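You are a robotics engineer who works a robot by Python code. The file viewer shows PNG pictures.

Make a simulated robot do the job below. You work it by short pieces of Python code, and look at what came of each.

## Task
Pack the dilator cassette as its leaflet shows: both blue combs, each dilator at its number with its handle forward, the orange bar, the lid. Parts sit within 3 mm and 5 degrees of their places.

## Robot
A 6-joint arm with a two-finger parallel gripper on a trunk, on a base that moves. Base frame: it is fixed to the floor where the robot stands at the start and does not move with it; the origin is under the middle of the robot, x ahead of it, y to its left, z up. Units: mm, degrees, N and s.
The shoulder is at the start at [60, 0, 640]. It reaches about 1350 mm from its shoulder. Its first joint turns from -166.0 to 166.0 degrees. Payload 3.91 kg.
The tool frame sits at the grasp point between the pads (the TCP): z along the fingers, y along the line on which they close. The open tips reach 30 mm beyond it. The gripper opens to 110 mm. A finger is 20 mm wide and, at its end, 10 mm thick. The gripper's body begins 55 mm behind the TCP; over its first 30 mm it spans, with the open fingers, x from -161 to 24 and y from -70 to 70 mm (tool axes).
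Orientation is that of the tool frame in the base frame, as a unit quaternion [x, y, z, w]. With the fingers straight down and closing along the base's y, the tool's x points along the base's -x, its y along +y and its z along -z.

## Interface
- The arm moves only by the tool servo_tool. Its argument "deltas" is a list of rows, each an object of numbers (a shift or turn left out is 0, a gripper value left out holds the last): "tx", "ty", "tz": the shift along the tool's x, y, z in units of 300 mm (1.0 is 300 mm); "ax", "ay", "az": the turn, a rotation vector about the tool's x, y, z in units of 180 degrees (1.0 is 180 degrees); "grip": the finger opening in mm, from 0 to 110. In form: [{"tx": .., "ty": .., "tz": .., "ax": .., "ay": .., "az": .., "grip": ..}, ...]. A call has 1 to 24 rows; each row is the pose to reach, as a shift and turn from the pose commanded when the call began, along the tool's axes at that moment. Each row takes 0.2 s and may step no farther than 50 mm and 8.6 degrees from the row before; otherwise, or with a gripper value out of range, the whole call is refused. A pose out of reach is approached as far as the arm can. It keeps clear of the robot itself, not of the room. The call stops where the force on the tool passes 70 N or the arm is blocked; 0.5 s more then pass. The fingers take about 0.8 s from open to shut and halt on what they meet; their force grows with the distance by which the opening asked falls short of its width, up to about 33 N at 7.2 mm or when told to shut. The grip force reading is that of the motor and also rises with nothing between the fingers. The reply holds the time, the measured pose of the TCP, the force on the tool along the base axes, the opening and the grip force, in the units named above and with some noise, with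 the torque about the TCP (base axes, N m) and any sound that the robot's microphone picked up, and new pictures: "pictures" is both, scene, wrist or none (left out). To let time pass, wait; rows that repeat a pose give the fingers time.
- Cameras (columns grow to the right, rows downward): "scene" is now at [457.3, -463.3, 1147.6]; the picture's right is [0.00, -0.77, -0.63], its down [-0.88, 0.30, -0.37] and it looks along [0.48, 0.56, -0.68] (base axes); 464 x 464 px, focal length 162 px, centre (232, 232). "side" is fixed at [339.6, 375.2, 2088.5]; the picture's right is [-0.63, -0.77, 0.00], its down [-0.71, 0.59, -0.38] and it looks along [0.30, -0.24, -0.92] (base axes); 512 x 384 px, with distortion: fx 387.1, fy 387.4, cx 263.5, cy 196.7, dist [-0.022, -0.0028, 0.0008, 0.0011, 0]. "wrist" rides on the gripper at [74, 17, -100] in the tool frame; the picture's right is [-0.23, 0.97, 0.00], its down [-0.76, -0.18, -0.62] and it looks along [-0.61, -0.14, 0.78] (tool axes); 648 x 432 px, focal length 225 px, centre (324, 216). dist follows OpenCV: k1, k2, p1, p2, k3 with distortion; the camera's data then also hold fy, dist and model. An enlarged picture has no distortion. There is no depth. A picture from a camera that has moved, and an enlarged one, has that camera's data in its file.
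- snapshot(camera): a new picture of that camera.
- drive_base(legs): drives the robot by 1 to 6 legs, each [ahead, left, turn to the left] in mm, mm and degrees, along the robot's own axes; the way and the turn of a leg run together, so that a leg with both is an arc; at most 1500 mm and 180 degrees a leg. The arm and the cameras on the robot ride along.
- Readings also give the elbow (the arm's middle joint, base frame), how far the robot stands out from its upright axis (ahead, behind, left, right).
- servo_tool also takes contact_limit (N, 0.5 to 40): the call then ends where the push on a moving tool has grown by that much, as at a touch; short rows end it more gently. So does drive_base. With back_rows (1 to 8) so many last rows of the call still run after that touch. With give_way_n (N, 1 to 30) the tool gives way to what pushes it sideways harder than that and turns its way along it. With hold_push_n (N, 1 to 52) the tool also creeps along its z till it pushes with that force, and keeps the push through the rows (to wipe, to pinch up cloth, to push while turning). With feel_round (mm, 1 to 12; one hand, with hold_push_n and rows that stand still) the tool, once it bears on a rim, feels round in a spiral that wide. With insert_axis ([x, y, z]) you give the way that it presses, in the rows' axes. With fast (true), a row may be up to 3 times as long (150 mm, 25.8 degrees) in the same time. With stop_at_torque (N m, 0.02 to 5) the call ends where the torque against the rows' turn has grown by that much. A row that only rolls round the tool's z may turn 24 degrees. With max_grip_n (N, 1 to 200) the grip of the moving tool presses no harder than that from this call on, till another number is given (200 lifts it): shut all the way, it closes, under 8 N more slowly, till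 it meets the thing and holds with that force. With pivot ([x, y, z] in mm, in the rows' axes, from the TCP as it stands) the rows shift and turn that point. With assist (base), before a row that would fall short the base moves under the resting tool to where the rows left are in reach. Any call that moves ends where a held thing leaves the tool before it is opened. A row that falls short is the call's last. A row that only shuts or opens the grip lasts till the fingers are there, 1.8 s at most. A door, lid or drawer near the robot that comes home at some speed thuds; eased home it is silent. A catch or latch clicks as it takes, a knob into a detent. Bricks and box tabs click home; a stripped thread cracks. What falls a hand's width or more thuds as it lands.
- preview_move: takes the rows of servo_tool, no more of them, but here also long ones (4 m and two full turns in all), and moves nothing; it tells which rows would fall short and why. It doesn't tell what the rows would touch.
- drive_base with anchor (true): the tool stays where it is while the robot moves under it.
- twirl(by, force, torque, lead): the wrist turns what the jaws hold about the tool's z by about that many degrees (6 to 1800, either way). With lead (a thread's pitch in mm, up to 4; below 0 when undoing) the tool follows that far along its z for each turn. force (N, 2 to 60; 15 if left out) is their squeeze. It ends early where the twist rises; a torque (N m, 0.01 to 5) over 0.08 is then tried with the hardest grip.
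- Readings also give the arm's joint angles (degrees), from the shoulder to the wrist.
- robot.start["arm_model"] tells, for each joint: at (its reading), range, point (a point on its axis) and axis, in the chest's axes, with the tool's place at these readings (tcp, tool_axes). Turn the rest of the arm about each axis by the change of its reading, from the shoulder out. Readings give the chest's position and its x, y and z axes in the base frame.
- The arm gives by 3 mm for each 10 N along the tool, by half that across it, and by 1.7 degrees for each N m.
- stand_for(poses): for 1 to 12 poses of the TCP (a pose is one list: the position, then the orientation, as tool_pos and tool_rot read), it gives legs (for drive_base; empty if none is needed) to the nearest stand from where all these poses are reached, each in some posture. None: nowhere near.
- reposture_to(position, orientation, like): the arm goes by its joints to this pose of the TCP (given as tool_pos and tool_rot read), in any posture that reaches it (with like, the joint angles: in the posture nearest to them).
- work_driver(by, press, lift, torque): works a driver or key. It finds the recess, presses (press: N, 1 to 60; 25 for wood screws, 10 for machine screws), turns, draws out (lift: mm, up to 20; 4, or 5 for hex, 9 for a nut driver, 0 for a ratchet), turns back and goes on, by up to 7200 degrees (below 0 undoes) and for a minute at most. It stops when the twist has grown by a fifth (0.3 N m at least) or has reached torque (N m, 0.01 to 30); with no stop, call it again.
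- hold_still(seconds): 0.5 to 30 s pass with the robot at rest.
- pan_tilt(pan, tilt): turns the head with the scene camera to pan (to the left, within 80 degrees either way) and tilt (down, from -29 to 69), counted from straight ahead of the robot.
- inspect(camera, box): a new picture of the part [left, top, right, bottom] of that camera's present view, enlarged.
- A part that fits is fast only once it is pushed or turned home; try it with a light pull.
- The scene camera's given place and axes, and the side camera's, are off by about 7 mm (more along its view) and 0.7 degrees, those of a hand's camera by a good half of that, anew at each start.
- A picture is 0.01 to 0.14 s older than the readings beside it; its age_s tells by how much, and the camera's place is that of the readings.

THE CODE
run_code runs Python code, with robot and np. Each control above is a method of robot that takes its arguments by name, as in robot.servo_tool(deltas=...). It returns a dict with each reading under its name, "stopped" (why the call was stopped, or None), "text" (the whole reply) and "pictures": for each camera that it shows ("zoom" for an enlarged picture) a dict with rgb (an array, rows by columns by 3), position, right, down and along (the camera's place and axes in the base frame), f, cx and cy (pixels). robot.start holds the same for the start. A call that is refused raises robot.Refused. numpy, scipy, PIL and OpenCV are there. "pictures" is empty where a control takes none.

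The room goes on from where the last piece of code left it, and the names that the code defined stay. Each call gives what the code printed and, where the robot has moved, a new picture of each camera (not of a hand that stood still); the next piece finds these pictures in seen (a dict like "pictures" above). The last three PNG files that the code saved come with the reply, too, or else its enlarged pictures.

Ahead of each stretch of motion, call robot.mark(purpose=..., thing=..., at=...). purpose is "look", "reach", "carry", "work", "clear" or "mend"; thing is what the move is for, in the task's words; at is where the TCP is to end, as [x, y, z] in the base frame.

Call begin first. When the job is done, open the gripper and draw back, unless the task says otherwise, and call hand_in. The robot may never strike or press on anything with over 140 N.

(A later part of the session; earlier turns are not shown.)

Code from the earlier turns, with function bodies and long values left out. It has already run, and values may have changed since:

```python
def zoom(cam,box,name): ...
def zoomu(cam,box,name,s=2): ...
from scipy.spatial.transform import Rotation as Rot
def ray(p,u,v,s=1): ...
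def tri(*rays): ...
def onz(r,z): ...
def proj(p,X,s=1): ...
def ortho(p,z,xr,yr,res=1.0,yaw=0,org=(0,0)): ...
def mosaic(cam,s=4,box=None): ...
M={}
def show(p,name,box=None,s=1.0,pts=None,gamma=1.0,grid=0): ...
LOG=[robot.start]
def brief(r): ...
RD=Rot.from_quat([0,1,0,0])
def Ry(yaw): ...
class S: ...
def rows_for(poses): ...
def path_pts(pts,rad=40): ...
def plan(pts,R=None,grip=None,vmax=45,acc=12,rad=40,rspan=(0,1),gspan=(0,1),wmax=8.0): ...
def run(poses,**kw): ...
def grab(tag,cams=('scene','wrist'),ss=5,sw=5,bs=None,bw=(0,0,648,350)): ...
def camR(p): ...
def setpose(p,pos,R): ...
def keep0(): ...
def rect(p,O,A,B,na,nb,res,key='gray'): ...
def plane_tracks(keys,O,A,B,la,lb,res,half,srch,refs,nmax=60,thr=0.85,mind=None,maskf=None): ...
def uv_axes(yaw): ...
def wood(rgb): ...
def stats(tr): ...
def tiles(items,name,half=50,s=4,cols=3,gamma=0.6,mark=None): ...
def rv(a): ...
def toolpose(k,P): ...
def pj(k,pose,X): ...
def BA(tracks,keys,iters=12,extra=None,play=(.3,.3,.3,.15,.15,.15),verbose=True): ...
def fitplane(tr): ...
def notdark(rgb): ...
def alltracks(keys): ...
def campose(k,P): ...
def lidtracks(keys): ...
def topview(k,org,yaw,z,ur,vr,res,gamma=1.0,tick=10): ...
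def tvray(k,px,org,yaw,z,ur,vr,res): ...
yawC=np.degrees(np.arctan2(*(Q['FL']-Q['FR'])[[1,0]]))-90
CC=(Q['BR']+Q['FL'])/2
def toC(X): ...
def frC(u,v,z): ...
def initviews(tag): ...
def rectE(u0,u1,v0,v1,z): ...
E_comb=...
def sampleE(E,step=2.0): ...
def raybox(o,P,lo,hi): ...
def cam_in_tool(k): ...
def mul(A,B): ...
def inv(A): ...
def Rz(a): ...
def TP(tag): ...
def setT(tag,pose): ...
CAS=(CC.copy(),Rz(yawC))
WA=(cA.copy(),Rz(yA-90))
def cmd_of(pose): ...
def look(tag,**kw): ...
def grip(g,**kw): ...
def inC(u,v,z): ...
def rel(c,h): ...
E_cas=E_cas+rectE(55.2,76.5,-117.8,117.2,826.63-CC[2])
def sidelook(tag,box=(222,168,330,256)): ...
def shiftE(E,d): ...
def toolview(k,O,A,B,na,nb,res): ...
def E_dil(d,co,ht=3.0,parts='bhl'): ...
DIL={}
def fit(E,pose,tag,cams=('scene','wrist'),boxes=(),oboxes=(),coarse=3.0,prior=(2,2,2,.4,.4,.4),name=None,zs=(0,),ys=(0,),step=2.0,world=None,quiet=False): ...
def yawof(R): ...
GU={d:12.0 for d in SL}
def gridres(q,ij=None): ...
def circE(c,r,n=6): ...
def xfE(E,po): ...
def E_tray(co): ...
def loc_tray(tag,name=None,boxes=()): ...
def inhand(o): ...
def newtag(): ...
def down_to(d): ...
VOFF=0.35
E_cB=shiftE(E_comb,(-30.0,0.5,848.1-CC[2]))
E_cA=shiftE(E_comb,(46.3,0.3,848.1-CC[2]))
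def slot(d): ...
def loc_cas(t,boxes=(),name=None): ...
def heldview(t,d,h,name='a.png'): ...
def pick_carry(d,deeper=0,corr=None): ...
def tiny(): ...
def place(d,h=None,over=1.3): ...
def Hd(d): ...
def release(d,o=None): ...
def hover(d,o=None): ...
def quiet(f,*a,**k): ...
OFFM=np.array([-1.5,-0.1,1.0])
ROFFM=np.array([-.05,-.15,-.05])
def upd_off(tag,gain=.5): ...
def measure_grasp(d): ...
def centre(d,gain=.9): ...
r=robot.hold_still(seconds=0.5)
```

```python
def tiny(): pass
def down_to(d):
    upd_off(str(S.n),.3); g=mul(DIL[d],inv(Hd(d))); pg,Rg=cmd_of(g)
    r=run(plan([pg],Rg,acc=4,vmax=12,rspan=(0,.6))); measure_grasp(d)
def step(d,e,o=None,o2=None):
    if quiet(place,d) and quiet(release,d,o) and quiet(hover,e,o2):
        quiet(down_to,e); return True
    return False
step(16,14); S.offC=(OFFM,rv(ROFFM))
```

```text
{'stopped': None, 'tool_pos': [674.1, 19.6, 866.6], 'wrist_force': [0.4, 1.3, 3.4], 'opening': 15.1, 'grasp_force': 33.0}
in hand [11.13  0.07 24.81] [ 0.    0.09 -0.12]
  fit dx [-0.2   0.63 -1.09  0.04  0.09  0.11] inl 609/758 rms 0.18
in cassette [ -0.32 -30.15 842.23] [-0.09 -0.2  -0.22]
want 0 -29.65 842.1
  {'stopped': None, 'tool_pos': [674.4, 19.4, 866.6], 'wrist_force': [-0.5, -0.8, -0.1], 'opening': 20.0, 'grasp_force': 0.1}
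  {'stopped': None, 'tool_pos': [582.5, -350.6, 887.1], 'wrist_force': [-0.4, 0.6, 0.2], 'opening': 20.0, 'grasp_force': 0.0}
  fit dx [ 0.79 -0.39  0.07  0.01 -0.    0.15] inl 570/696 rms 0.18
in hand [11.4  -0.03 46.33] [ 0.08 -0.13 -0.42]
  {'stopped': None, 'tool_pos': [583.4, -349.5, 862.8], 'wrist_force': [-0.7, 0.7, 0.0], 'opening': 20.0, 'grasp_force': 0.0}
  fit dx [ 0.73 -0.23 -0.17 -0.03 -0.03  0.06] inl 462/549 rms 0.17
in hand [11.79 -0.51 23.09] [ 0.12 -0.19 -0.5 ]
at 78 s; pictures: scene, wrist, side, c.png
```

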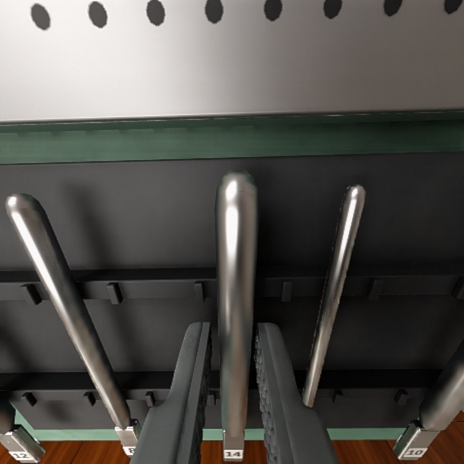

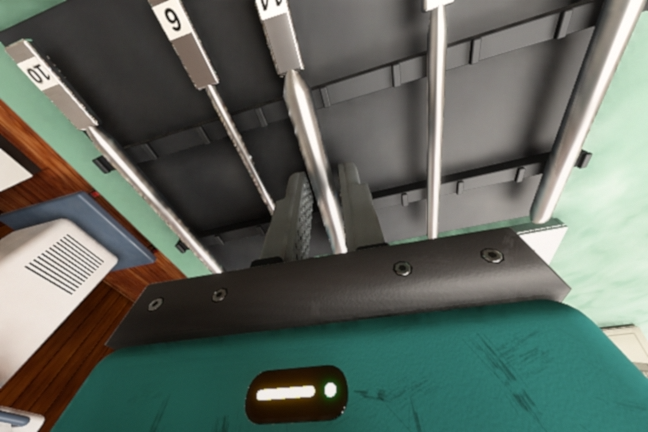

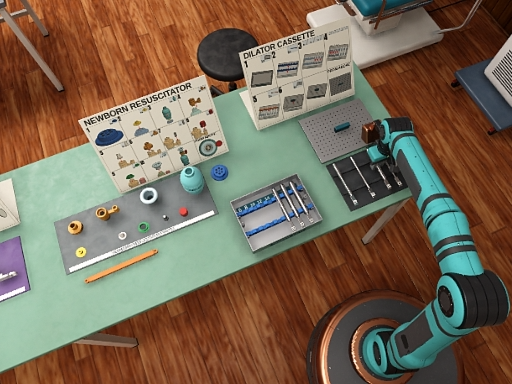

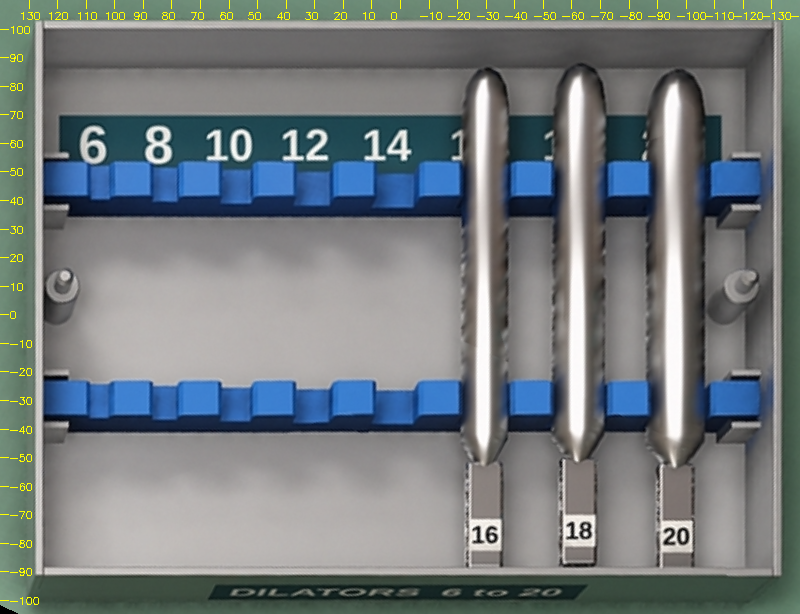

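```python
FL_=(1,1,.01,.01,.01,.3)
def upd_combs():
    global E_cA,E_cB,VOFF
    c=fit(E_cas[:8],CAS,None,world=['sidec'],coarse=.6,prior=FL_,quiet=True); c0=fit(E_cas[:8],CAS,None,world=['side0'],coarse=.6,prior=FL_,quiet=True)
    a0=fit(E_comb,WA,None,world=['side0'],coarse=.4,prior=FL_,quiet=True); bias=mul(inv(WA),a0)[0]
    a=mul(inv(CAS),fit(E_comb,inC(46.3,0,848.1),None,world=['sidec'],coarse=.8,prior=FL_,quiet=True))[0]-bias; b=mul(inv(CAS),fit(E_comb,inC(-30,0,848.1),None,world=['sidec'],coarse=.8,prior=FL_,quiet=True))[0]-bias
    print('cassette shift',c[0]-c0[0],round(yawof(c[1])-yawof(c0[1]),2),'combs',a,b)
    E_cA=shiftE(E_comb,a);E_cB=shiftE(E_comb,b);VOFF=(a[1]+b[1])/2
upd_combs()
quiet(pick_carry,14)
```

```text
cassette shift [ 0.25  0.27 -0.  ] 0.06 combs [ 46.54  -0.08 -14.03] [-30.02   0.19 -14.03]
  {'stopped': None, 'tool_pos': [582.0, -349.8, 864.7], 'wrist_force': [-0.2, 0.1, 0.6], 'opening': 13.2, 'grasp_force': 33.4}
  {'stopped': None, 'tool_pos': [684.9, 50.3, 885.7], 'wrist_force': [-0.6, -0.2, -2.0], 'opening': 13.1, 'grasp_force': 33.4}
  fit dx [-0.   -0.08 -0.08  0.   -0.22  0.13] inl 124/131 rms 0.10
in hand [11.79  0.02 23.17] [-0.   -0.22 -0.33]
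  fit dx [ 0.27  0.05  0.73 -0.1   0.07  0.19] inl 897/1100 rms 0.19
in cassette [  0.31   1.95 862.03] [ 0.19 -0.05 -0.08]
at 83 s; pictures: scene, wrist, side, a.png
```

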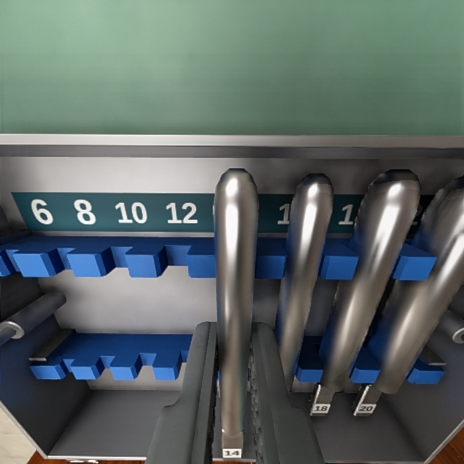

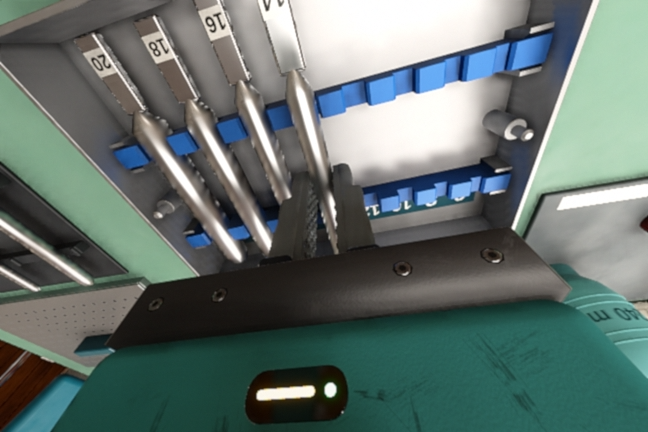

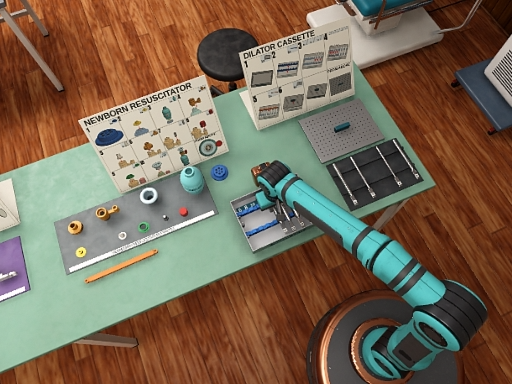

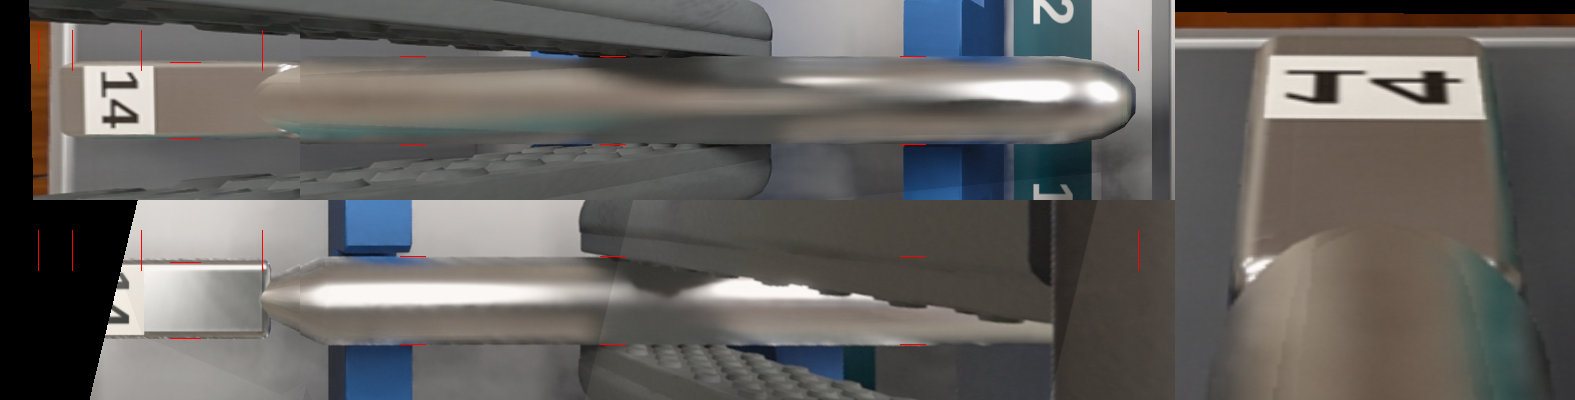

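```python
S.h=mul(S.h,(np.array([.5,0,0]),Rot.identity()))
def nxt(d,e,o=None,o2=None):
    ok=step(d,e,o,o2); S.offC=(OFFM+[0,.3,0],rv(ROFFM))
    if ok:
        upd_combs()
        if abs(S.H[0][1])<.85 and 22<S.H[0][2]<25.8: quiet(pick_carry,e)
nxt(14,12)
```

```text
{'stopped': None, 'tool_pos': [683.1, 48.7, 867.8], 'wrist_force': [0.1, -1.1, 2.9], 'opening': 13.1, 'grasp_force': 32.7}
in hand [11.29  0.05 23.47] [-0.   -0.29 -0.3 ]
  fit dx [ 0.57  0.43 -0.49  0.02  0.18  0.1 ] inl 645/816 rms 0.20
in cassette [ -0.37   0.57 843.4 ] [-0.16 -0.15 -0.13]
want 0 1.0573452423952148 843.1
  {'stopped': None, 'tool_pos': [682.7, 48.5, 867.9], 'wrist_force': [1.4, 0.6, 0.3], 'opening': 17.8, 'grasp_force': 0.0}
  {'stopped': None, 'tool_pos': [611.4, -213.9, 885.9], 'wrist_force': [0.0, 0.0, -0.7], 'opening': 17.8, 'grasp_force': 0.0}
  fit dx [ 0.92  0.18  0.68  0.06  0.03 -0.1 ] inl 378/432 rms 0.16
in hand [ 7.62  0.97 45.59] [-0.18 -0.01  0.03]
  {'stopped': None, 'tool_pos': [611.4, -213.1, 864.9], 'wrist_force': [0.6, 0.7, 0.0], 'opening': 17.8, 'grasp_force': 0.0}
  fit dx [ 0.54  0.13  0.42  0.08 -0.11 -0.03] inl 335/368 rms 0.13
in hand [ 7.93  0.48 24.27] [-0.19 -0.06 -0.04]
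cassette shift [ 0.25  0.26 -0.  ] 0.06 combs [ 46.54  -0.1  -14.03] [-30.02   0.16 -14.03]
  {'stopped': None, 'tool_pos': [611.5, -213.5, 864.8], 'wrist_force': [-0.2, 0.9, 0.4], 'opening': 11.3, 'grasp_force': 32.8}
  {'stopped': None, 'tool_pos': [688.0, 77.9, 887.2], 'wrist_force': [-0.6, -0.1, -1.2], 'opening': 11.3, 'grasp_force': 32.4}
  fit dx [-0.   -0.02  0.28  0.   -0.15 -0.12] inl 121/126 rms 0.10
in hand [ 7.93  0.08 23.99] [-0.   -0.15 -0.08]
  fit dx [ 0.54 -0.46  0.45  0.   -0.02 -0.04] inl 959/1123 rms 0.17
in cassette [  0.26  30.67 862.81] [-0.07 -0.03 -0.03]
at 94 s; pictures: scene, wrist, side, c.png, a.png
```

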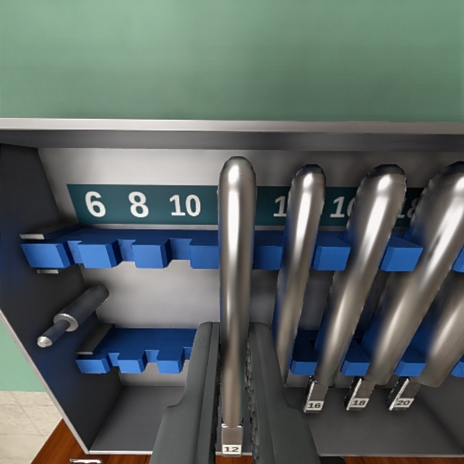

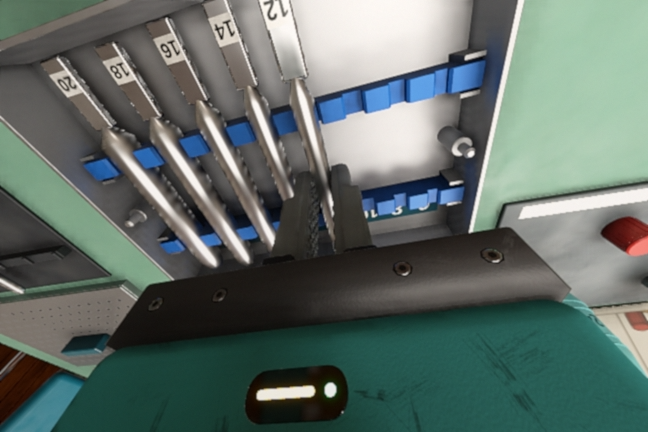

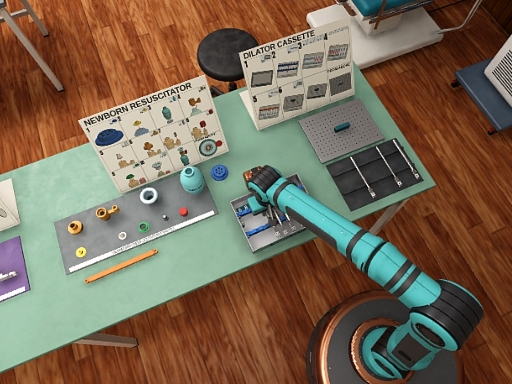

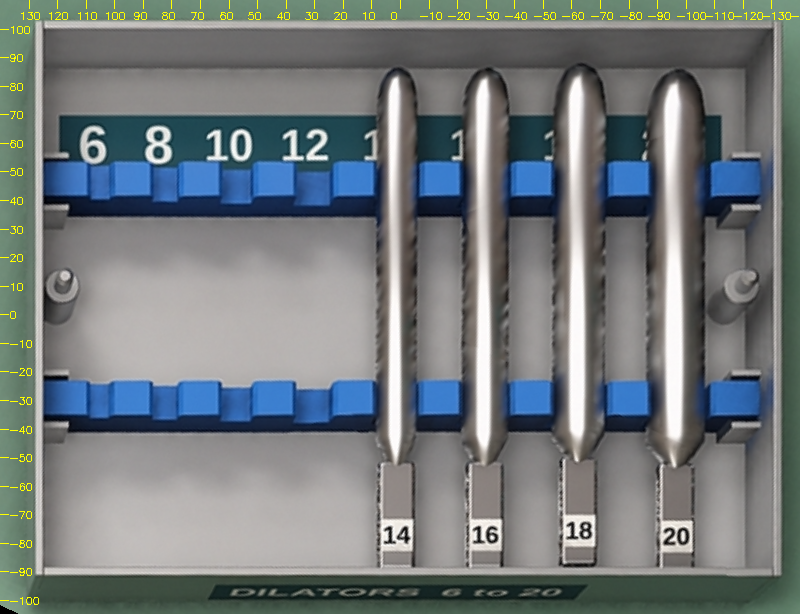

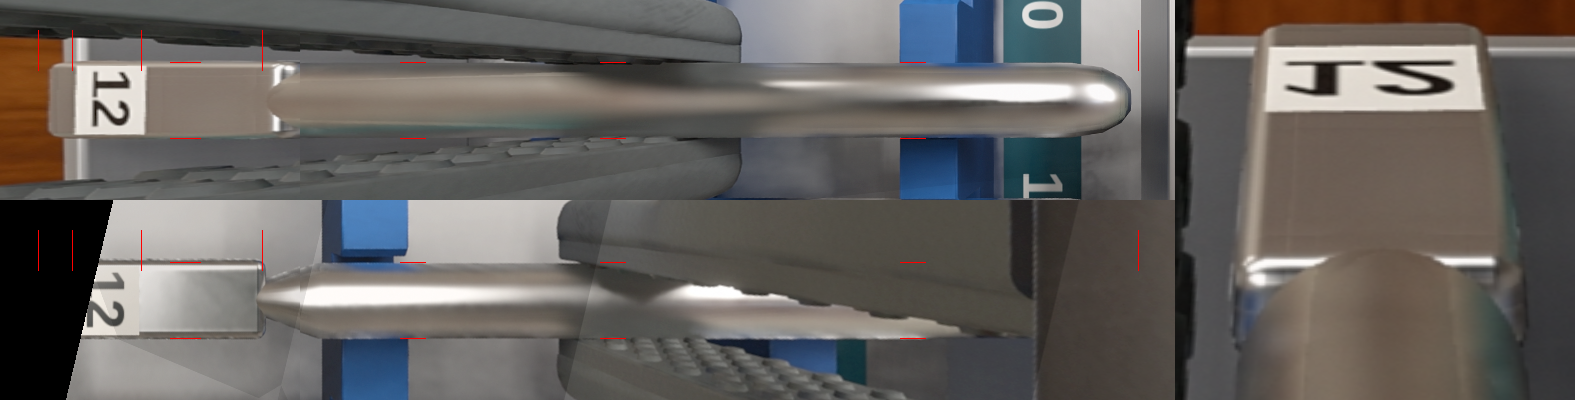

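```python
upd_off.__defaults__=(0.2,)
S.h=mul(S.h,(np.array([-.2,0,0]),Rot.identity()))
def nxt(d,e,o=None,o2=None):
    ok=step(d,e,o,o2); S.offC=(OFFM,rv(ROFFM))
    if ok:
        upd_combs()
        if abs(S.H[0][1])<.85 and 22<S.H[0][2]<25.8: quiet(pick_carry,e)
nxt(12,10)
```

```text
{'stopped': None, 'tool_pos': [686.7, 77.3, 868.3], 'wrist_force': [0.4, -1.2, 4.1], 'opening': 11.3, 'grasp_force': 33.1}
in hand [ 8.13  0.06 24.24] [ 0.    0.28 -0.14]
  fit dx [ 0.15 -0.02 -0.95  0.08  0.04  0.02] inl 658/797 rms 0.20
in cassette [ -0.02  29.78 844.27] [-0.15  0.42  0.03]
want 0 30.03081962029863 844.1
  {'stopped': None, 'tool_pos': [686.2, 78.9, 868.9], 'wrist_force': [0.5, 0.0, 0.2], 'opening': 16.1, 'grasp_force': 0.2}
  {'stopped': None, 'tool_pos': [543.0, -457.2, 884.5], 'wrist_force': [0.5, 0.8, -0.2], 'opening': 16.1, 'grasp_force': 0.1}
  fit dx [ 0.96 -0.11  1.28 -0.34 -0.16  0.25] inl 289/337 rms 0.17
in hand [ 4.74  0.89 44.84] [ 0.43 -0.35 -0.45]
  {'stopped': None, 'tool_pos': [540.5, -453.7, 863.4], 'wrist_force': [0.1, -0.6, 0.3], 'opening': 16.1, 'grasp_force': 0.0}
  fit dx [-0.16 -0.45  0.48 -0.19 -0.05  0.17] inl 257/292 rms 0.14
in hand [ 4.34 -0.63 23.96] [ 0.02 -0.01 -0.3 ]
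cassette shift [ 0.25  0.26 -0.  ] 0.06 combs [ 46.53  -0.11 -14.03] [-30.02   0.19 -14.03]
  {'stopped': None, 'tool_pos': [540.6, -453.3, 863.5], 'wrist_force': [0.1, 0.1, 0.8], 'opening': 8.9, 'grasp_force': 33.2}
  {'stopped': None, 'tool_pos': [689.8, 105.7, 886.2], 'wrist_force': [-0.9, -0.4, -1.1], 'opening': 8.9, 'grasp_force': 33.0}
  fit dx [-0.   -0.05 -0.28  0.   -0.3   0.01] inl 100/103 rms 0.09
in hand [ 4.34  0.05 24.24] [-0.   -0.3  -0.21]
  fit dx [-0.16  0.34  1.04  0.07 -0.01  0.01] inl 944/1111 rms 0.18
in cassette [  0.28  57.09 861.31] [-0.14 -0.12 -0.01]
at 110 s; pictures: scene, wrist, side, c.png, a.png
```

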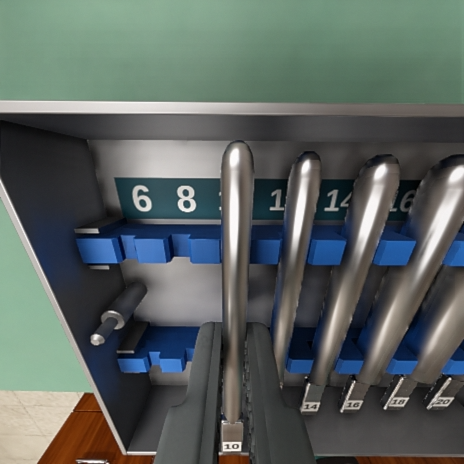

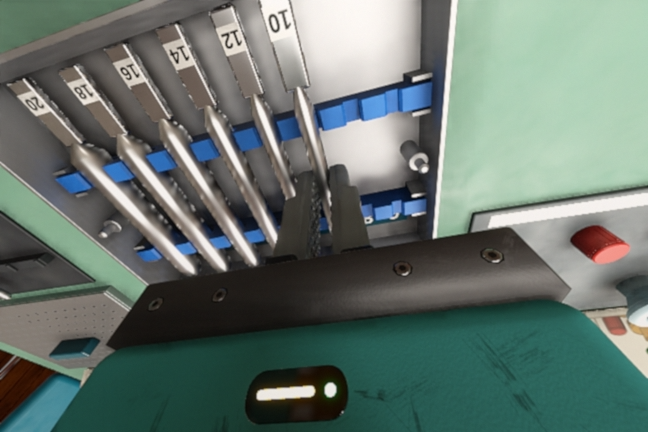

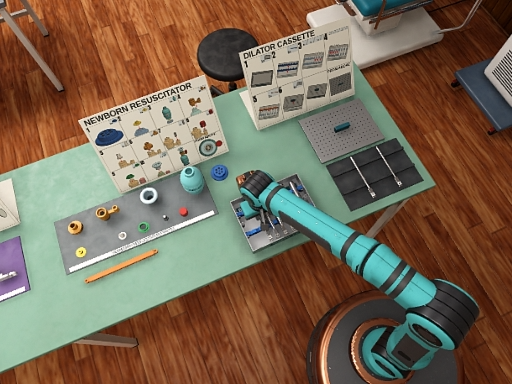

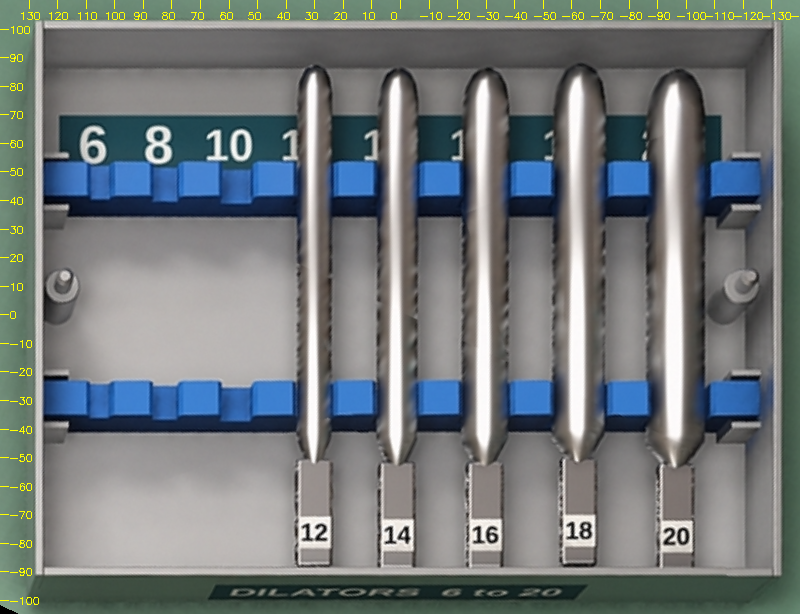

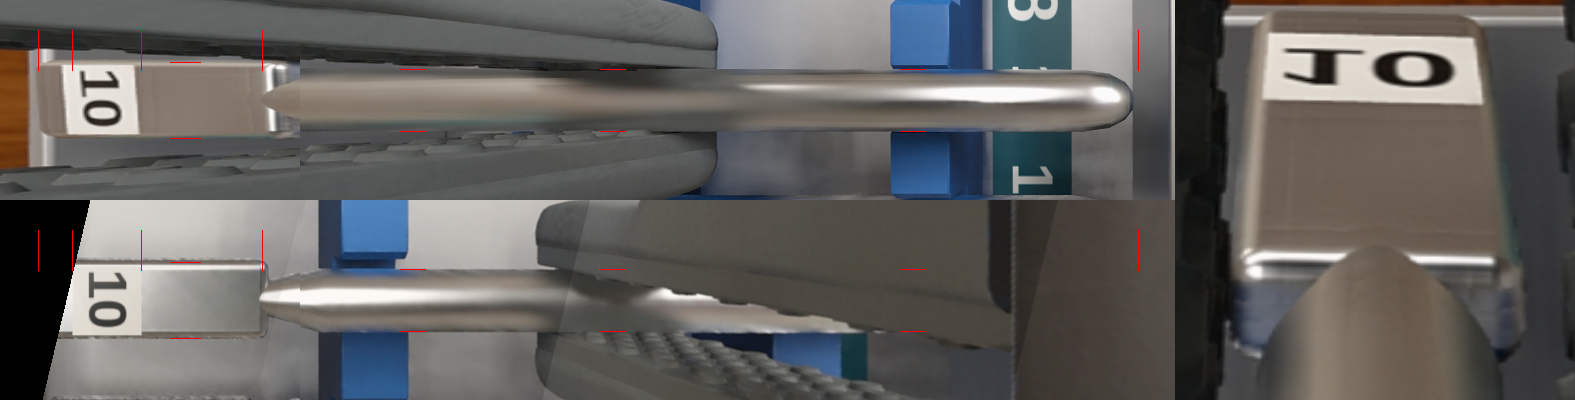

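```python
def down_to(d):
    upd_off(str(S.n),.1); g=mul(DIL[d],inv(Hd(d))); pg,Rg=cmd_of(g)
    r=run(plan([pg],Rg,acc=4,vmax=12,rspan=(0,.6))); measure_grasp(d)
place.__defaults__=(None,0.8)
nxt(10,8)
```

```text
{'stopped': None, 'tool_pos': [691.2, 105.2, 870.4], 'wrist_force': [-1.1, -1.5, 2.7], 'opening': 8.9, 'grasp_force': 32.6}
in hand [ 4.33  0.04 24.52] [-0.   -0.35 -0.2 ]
  fit dx [ 0.87  0.62 -0.11  0.14  0.26  0.01] inl 683/836 rms 0.19
in cassette [  0.06  56.73 845.04] [-0.2  -0.42 -0.08]
want 0 57.042498807095726 845.1
  {'stopped': None, 'tool_pos': [690.2, 104.0, 868.4], 'wrist_force': [0.7, -0.3, 1.2], 'opening': 14.0, 'grasp_force': 0.1}
  {'stopped': None, 'tool_pos': [586.0, -280.6, 882.6], 'wrist_force': [-0.4, 0.7, -0.2], 'opening': 14.0, 'grasp_force': 0.0}
  fit dx [ 0.69  0.27  0.2  -0.03  0.02 -0.02] inl 244/295 rms 0.16
in hand [ 0.48  0.49 45.42] [ 0.08 -0.04 -0.13]
  {'stopped': None, 'tool_pos': [585.6, -279.0, 861.9], 'wrist_force': [-0.2, 0.6, -0.2], 'opening': 14.0, 'grasp_force': 0.0}
  fit dx [ 0.14  0.49 -0.13 -0.17  0.1  -0.12] inl 211/243 rms 0.15
in hand [ 0.65  0.09 23.78] [0.22 0.04 0.13]
cassette shift [ 0.26  0.26 -0.  ] 0.06 combs [ 46.54  -0.13 -14.03] [-30.02   0.15 -14.03]
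  {'stopped': None, 'tool_pos': [585.7, -278.7, 861.8], 'wrist_force': [-0.4, -0.8, -0.1], 'opening': 7.1, 'grasp_force': 32.7}
  {'stopped': None, 'tool_pos': [692.2, 131.3, 887.7], 'wrist_force': [0.3, -0.9, -0.6], 'opening': 7.1, 'grasp_force': 33.4}
  fit dx [-0.   -0.05 -0.07  0.   -0.33 -0.08] inl 94/94 rms 0.09
in hand [ 0.65  0.05 23.85] [-0.   -0.33 -0.12]
  fit dx [ 0.85  0.68  1.03  0.04 -0.05  0.02] inl 885/1066 rms 0.18
in cassette [ -0.78  81.92 862.36] [-0.18 -0.06 -0.17]
at 123 s; pictures: scene, wrist, side, c.png, a.png
```

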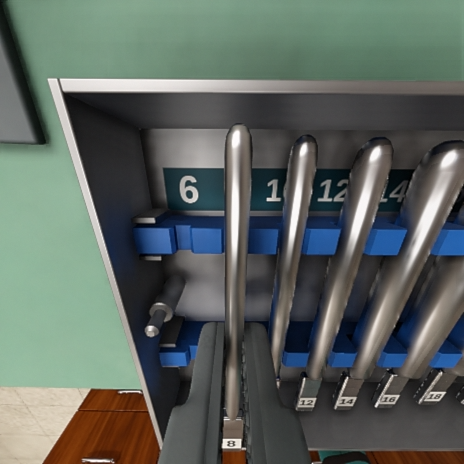

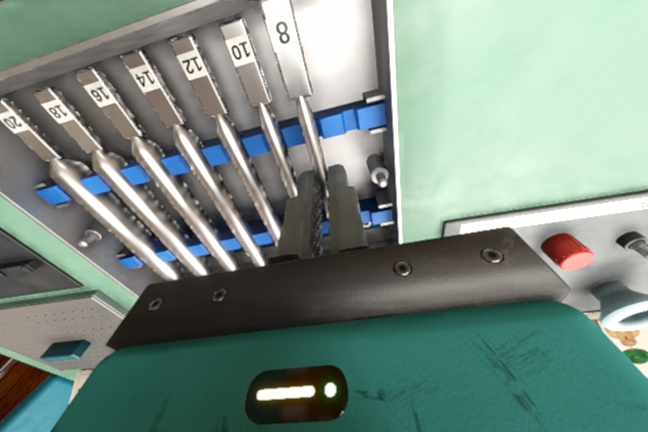

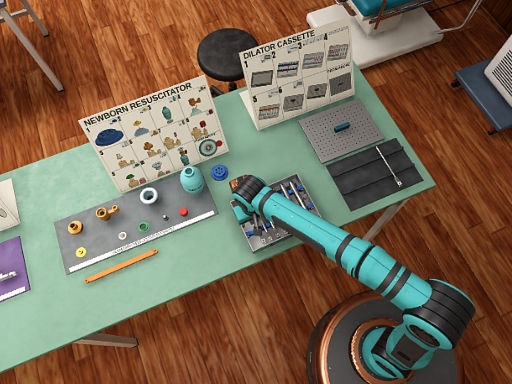

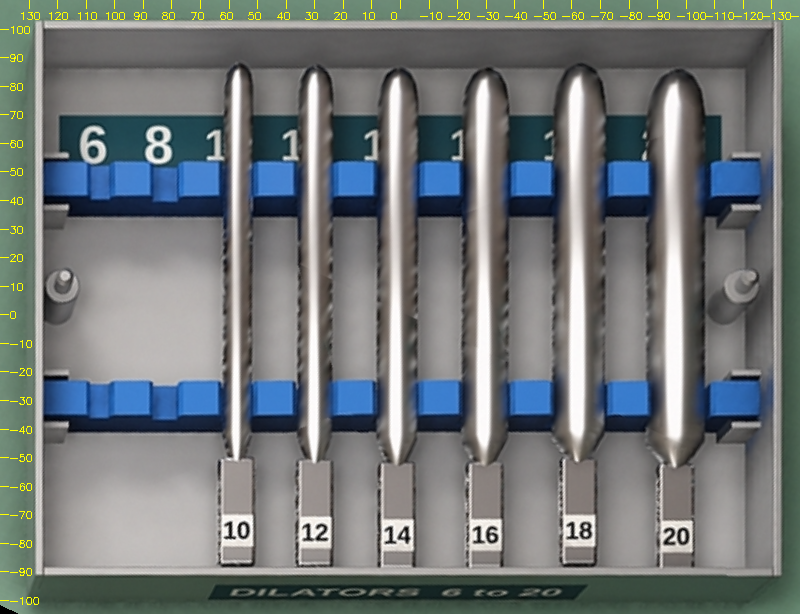

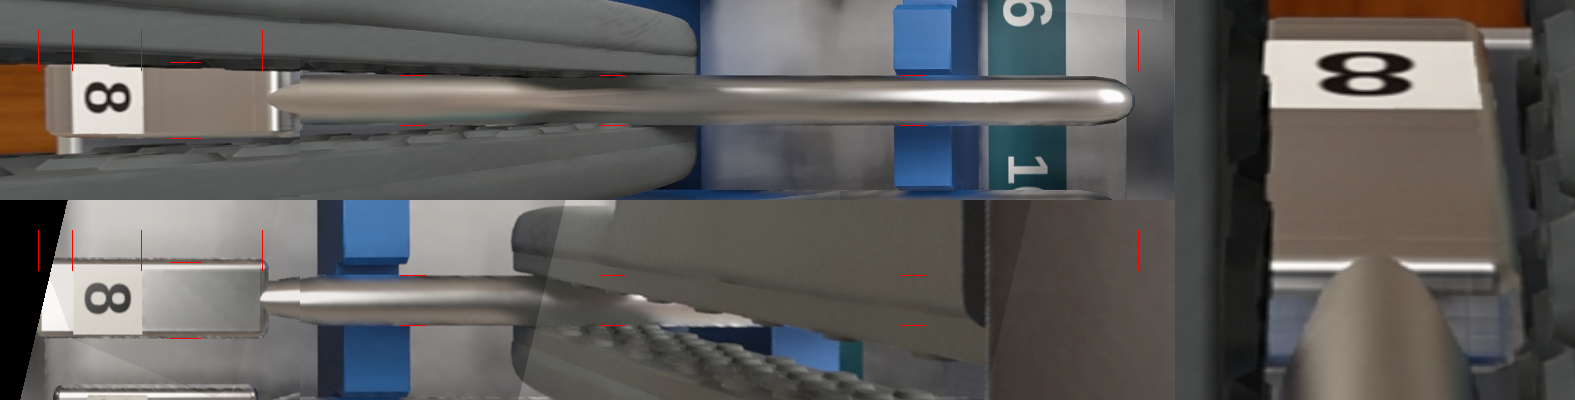

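```python
def Hd(d): return (np.array([GU[d]-.3,0.08,24.8]),rv([0,0,-0.2])*RD.inv())
nxt(8,6,12.5)
```

```text
{'stopped': None, 'tool_pos': [692.5, 129.9, 870.2], 'wrist_force': [1.0, 1.2, 0.6], 'opening': 7.1, 'grasp_force': 33.4}
in hand [ 0.65  0.02 24.32] [-0.   -0.72 -0.18]
  fit dx [ 0.83  0.21 -0.53  0.1   0.04  0.15] inl 675/781 rms 0.21
in cassette [ -0.43  81.74 845.89] [-0.18 -0.43 -0.14]
want 0 82.01375243200296 846.1
  {'stopped': None, 'tool_pos': [691.4, 129.9, 869.6], 'wrist_force': [1.0, 0.3, 0.2], 'opening': 12.8, 'grasp_force': 0.0}
  {'stopped': None, 'tool_pos': [548.0, -380.7, 886.6], 'wrist_force': [0.0, -0.8, 0.1], 'opening': 12.8, 'grasp_force': 0.1}
  fit dx [-0.19  0.84 -2.21 -0.08  0.86  0.2 ] inl 101/131 rms 0.12
in hand [-8.17  0.37 50.85] [ 0.09  0.86 -0.35]
  {'stopped': None, 'tool_pos': [547.4, -380.7, 862.3], 'wrist_force': [-0.7, 0.7, 0.3], 'opening': 12.8, 'grasp_force': 0.0}
  fit dx [ 0.22 -0.21 -0.77  0.04  0.5   0.43] inl 118/131 rms 0.14
in hand [-8.89 -0.56 26.27] [-0.04  0.51 -0.61]
cassette shift [ 0.25  0.26 -0.  ] 0.06 combs [ 46.53  -0.15 -14.03] [-30.02  -0.01 -14.03]
at 131 s; pictures: scene, wrist, side, c.png
```

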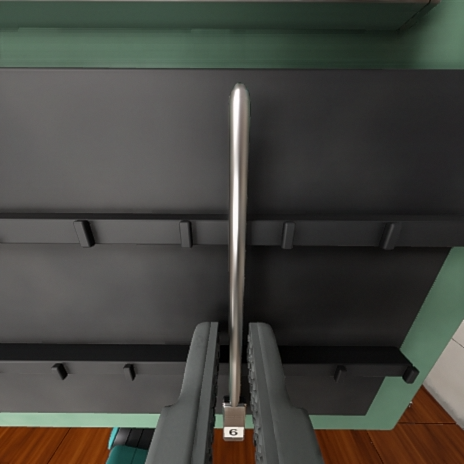

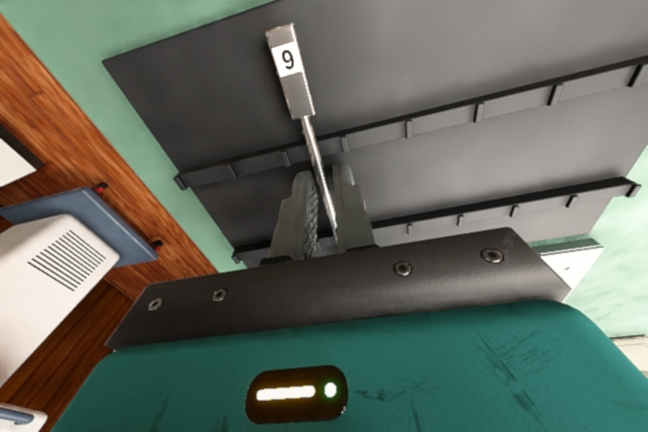

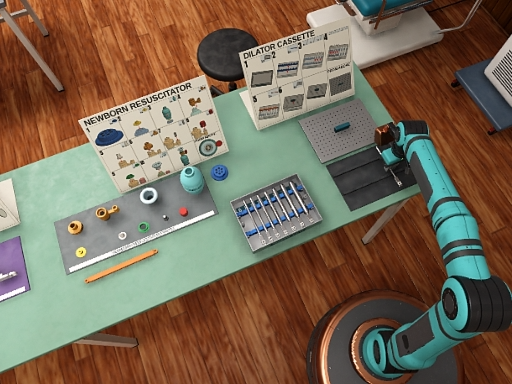

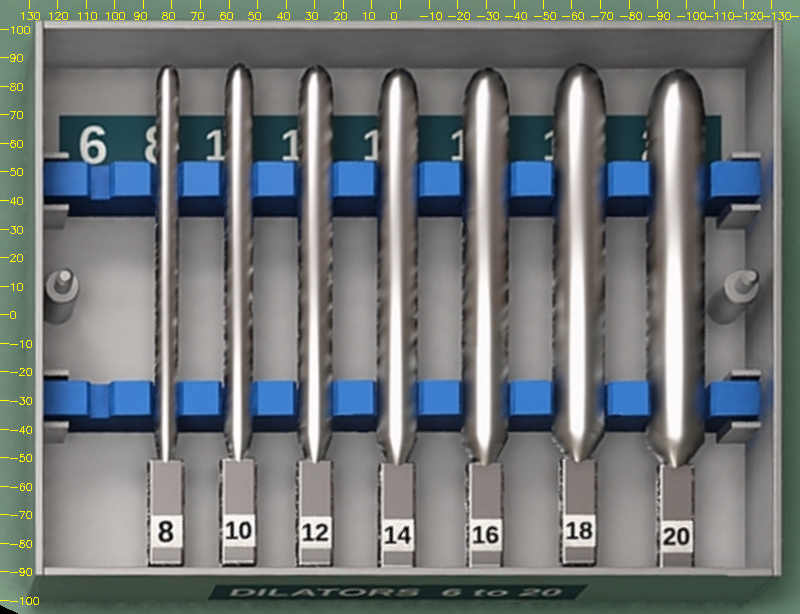

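```python
quiet(pick_carry,6,1.3,S.R.apply([0,-0.5,0]))
t=str(S.n); print('TCP in cassette',toC(TP(t)[0]))
```

```text
{'stopped': None, 'tool_pos': [547.5, -381.5, 861.2], 'wrist_force': [0.2, 0.3, -0.1], 'opening': 4.8, 'grasp_force': 32.5}
  {'stopped': None, 'tool_pos': [688.1, 154.5, 889.9], 'wrist_force': [-0.8, -1.1, -1.0], 'opening': 4.8, 'grasp_force': 32.8}
  fit dx [ 0.    0.02  0.84  0.    0.33 -0.06] inl 81/84 rms 0.07
in hand [-8.89  0.12 24.13] [ 0.    0.33 -0.14]
  fit dx [ 0.12  0.23  0.88 -0.   -0.04  0.04] inl 879/1032 rms 0.18
in cassette [  0.01 104.62 863.9 ] [-0.13  0.47 -0.23]
TCP in cassette [ -8.83 104.61 888.05]
at 137 s; pictures: scene, wrist, side, a.png
```

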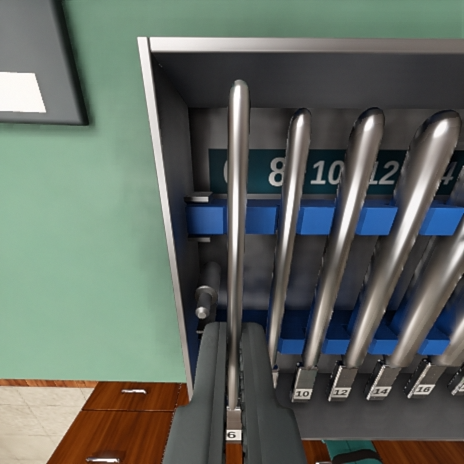

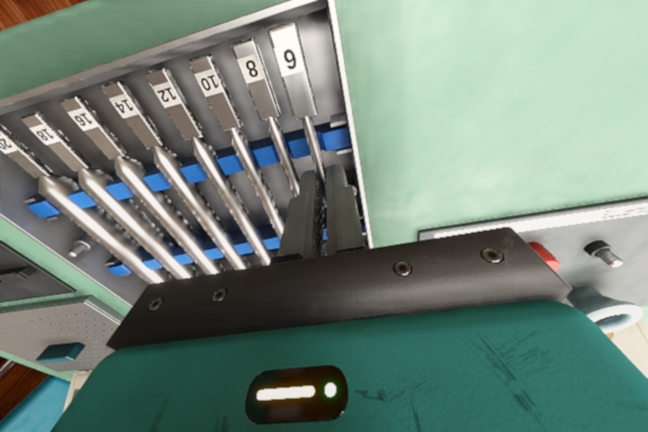

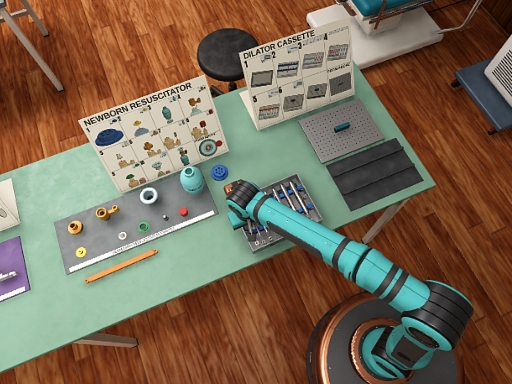

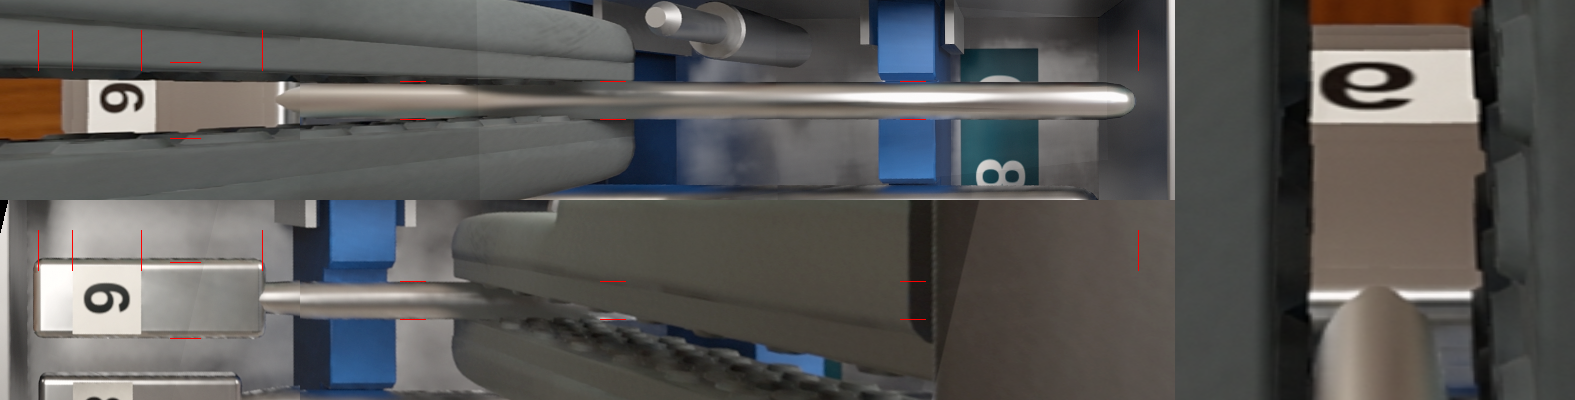

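```python
S.h=(np.array([-8.89,0.08,24.35]),rv([0,-0.05,-0.14])*RD.inv()); VOFF=0.15
print(quiet(place,6)); t=str(S.n); print('TCP in cassette',toC(TP(t)[0]),S.last['torque']); heldview(t,6,S.h)
```

```text
{'stopped': None, 'tool_pos': [689.4, 154.2, 871.8], 'wrist_force': [1.2, -0.3, 3.0], 'opening': 4.8, 'grasp_force': 33.4}
in hand [-8.89  0.1  24.04] [ 0.   -0.04 -0.15]
  fit dx [ 0.41 -0.31 -0.54  0.04 -0.07  0.1 ] inl 615/694 rms 0.20
in cassette [  0.4  105.27 847.71] [-0.16  0.1  -0.19]
want 0 105.15 847.1
True
TCP in cassette [ -8.43 105.29 871.77] [-0.01, -0.02, 0.02]
at 139 s; pictures: scene, wrist, side, a.png
```

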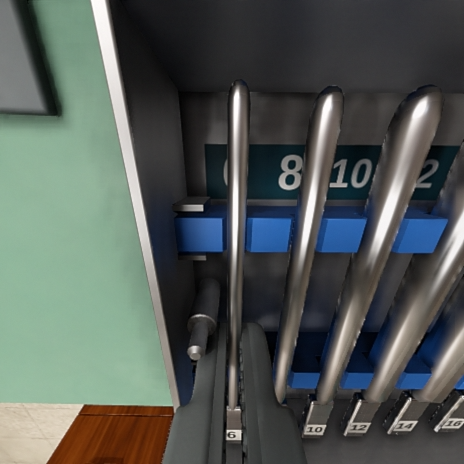

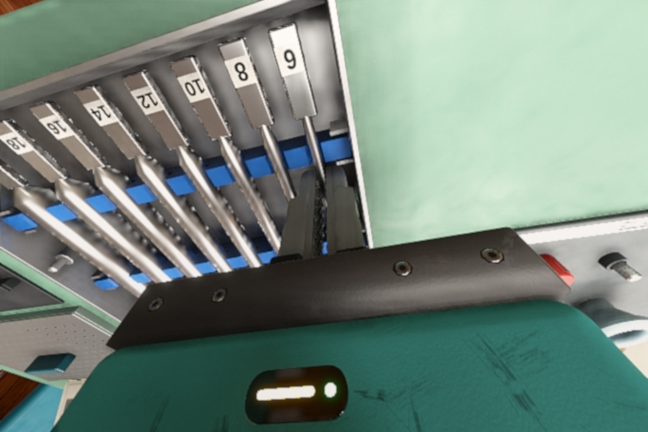

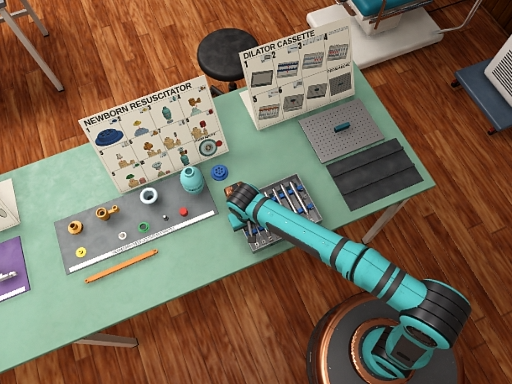

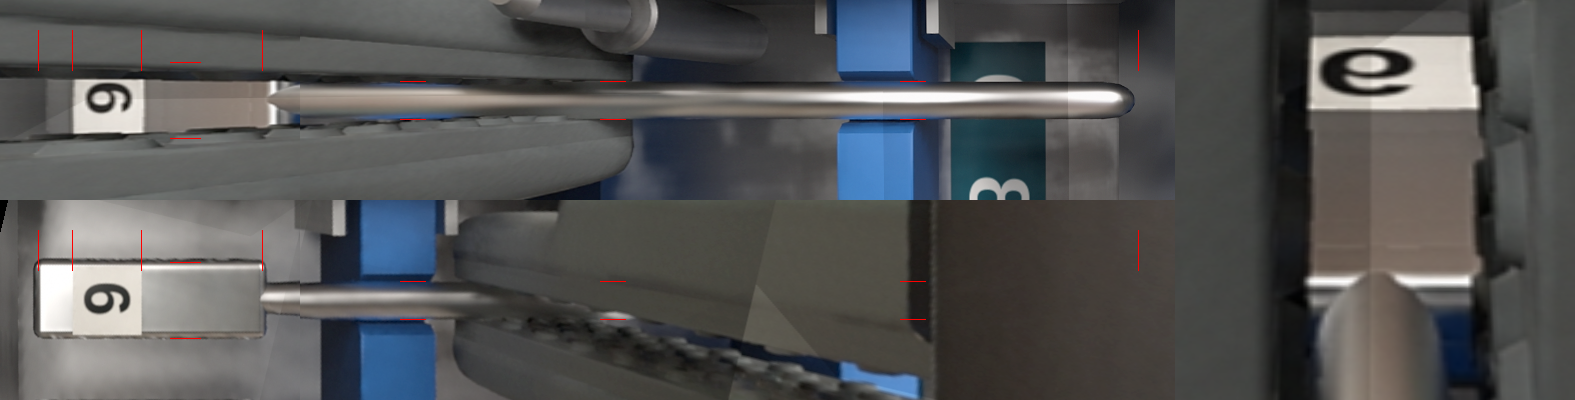

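```python
A_=((853,558),-14.6,827,(-20,20),(-135,135),0.2)
hl=onz(tvray('side0',(61.5,112.5),*A_),829.3); hr=onz(tvray('side0',(1248,100.5),*A_),829.3); print(hl,hr,np.linalg.norm(hl-hr))
WBAR=((hl+hr)/2,Rz(np.degrees(np.arctan2(*(hl-hr)[[1,0]]))-90)); print(WBAR[0],yawof(WBAR[1]))
HB=(np.array([0,0.1,22.3]),rv([0,0,-0.3])*Ry(90).inv())
E_bar=rectE(-7.7,7.7,-111.3,111.3,0)+sum([circE(np.array([0,s*118.6,0]),r_,12) for s in(1,-1) for r_ in (3.5,7)],[])
if quiet(release,6,12.2):
    S.off=OFFM+[0,-.3,-.5]; S.roff=rv(ROFFM); g=mul(WBAR,inv(HB)); pg,Rg=cmd_of(g)
    robot.mark(purpose='reach',thing='orange bar',at=g[0].round(1).tolist())
    r=run(plan([np.r_[S.p[:2],942],np.r_[pg[:2],938],pg+[0,0,40]],Rg,30,acc=7,vmax=42,rad=[28,32],rspan=(.12,.9),gspan=(.3,1)))
    t=newtag(); look(t,ss=5); TB=t
    o=fit(E_bar,mul(inv(TP(t)),WBAR),t,zs=(-1,0,1),ys=(-.3,0,.3),coarse=2,prior=(2,2,2,.3,.1,.4)); print(o[0],(o[1]*Ry(90)).as_rotvec(degrees=True)); setT(t,mul(WBAR,inv(o)))
    show(np.vstack([topview(k,WBAR[0],yawof(WBAR[1]),829.3,(-14,18),(-130,130),0.18) for k in ('side0','scene'+t,'wrist'+t)]),'a.png')
    sidelook('c'); show(topview('sidec',CC,yawC,847,(-105,110),(-140,140),0.25),'c.png'); upd_combs()
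```

```text
[880.53 676.81 829.3 ] [823.14 446.98 829.3 ] 236.88010235887847
[851.83 561.9  829.3 ] -14.020542846365261
  {'stopped': None, 'tool_pos': [688.3, 155.3, 871.5], 'wrist_force': [0.0, -0.6, 0.1], 'opening': 11.7, 'grasp_force': 0.1}
{'stopped': None, 'time': 143.6, 'tool_pos': [852.6, 562.9, 892.2], 'tool_rot': [-0.615, 0.789, 0.0, -0.001], 'wrist_force': [0.8, -0.1, -0.4], 'torque': [0.0, 0.01, 0.02], 'opening': 29.9, 'grasp_force': 0.1, 'joint angles': [-35.4, 40.3, 0.0, 50.3, -0.1, 89.2, -40.3]}
 rows 20 meas-cmd [-0.83  0.63  1.1 ] [-0.12 -0.06  0.14] []
scene in tool [-75.36  -0.06 -27.92]
wrist in tool [ 74.38  18.05 -99.46]
T 44 true-read [-0.34 -0.51 -0.3   0.04 -0.05 -0.1 ] true-cmd [-1.16  0.11  0.8 ] [-0.09 -0.1   0.05] wcam [1.6  1.65 0.36]
  fit dx [ 0.75 -1.46  2.04  0.58 -0.    0.1 ] inl 215/287 rms 0.14 sd [0.02 0.12 0.11 0.08 0.1  0.01]
[ 1.99 -0.5  60.56] [ 0.04 -0.62 -0.31]
T 44 true-read [-0.56  1.68 -2.36 -0.53  0.1  -0.2 ] true-cmd [-1.39  2.3  -1.26] [-0.65  0.04 -0.05] wcam [ 1.51  4.89 -0.99]
cassette shift [ 0.26  0.25 -0.  ] 0.05 combs [ 46.53  -0.16 -14.03] [-30.03   0.   -14.03]
at 144 s; pictures: scene, wrist, side, a.png, c.png
```

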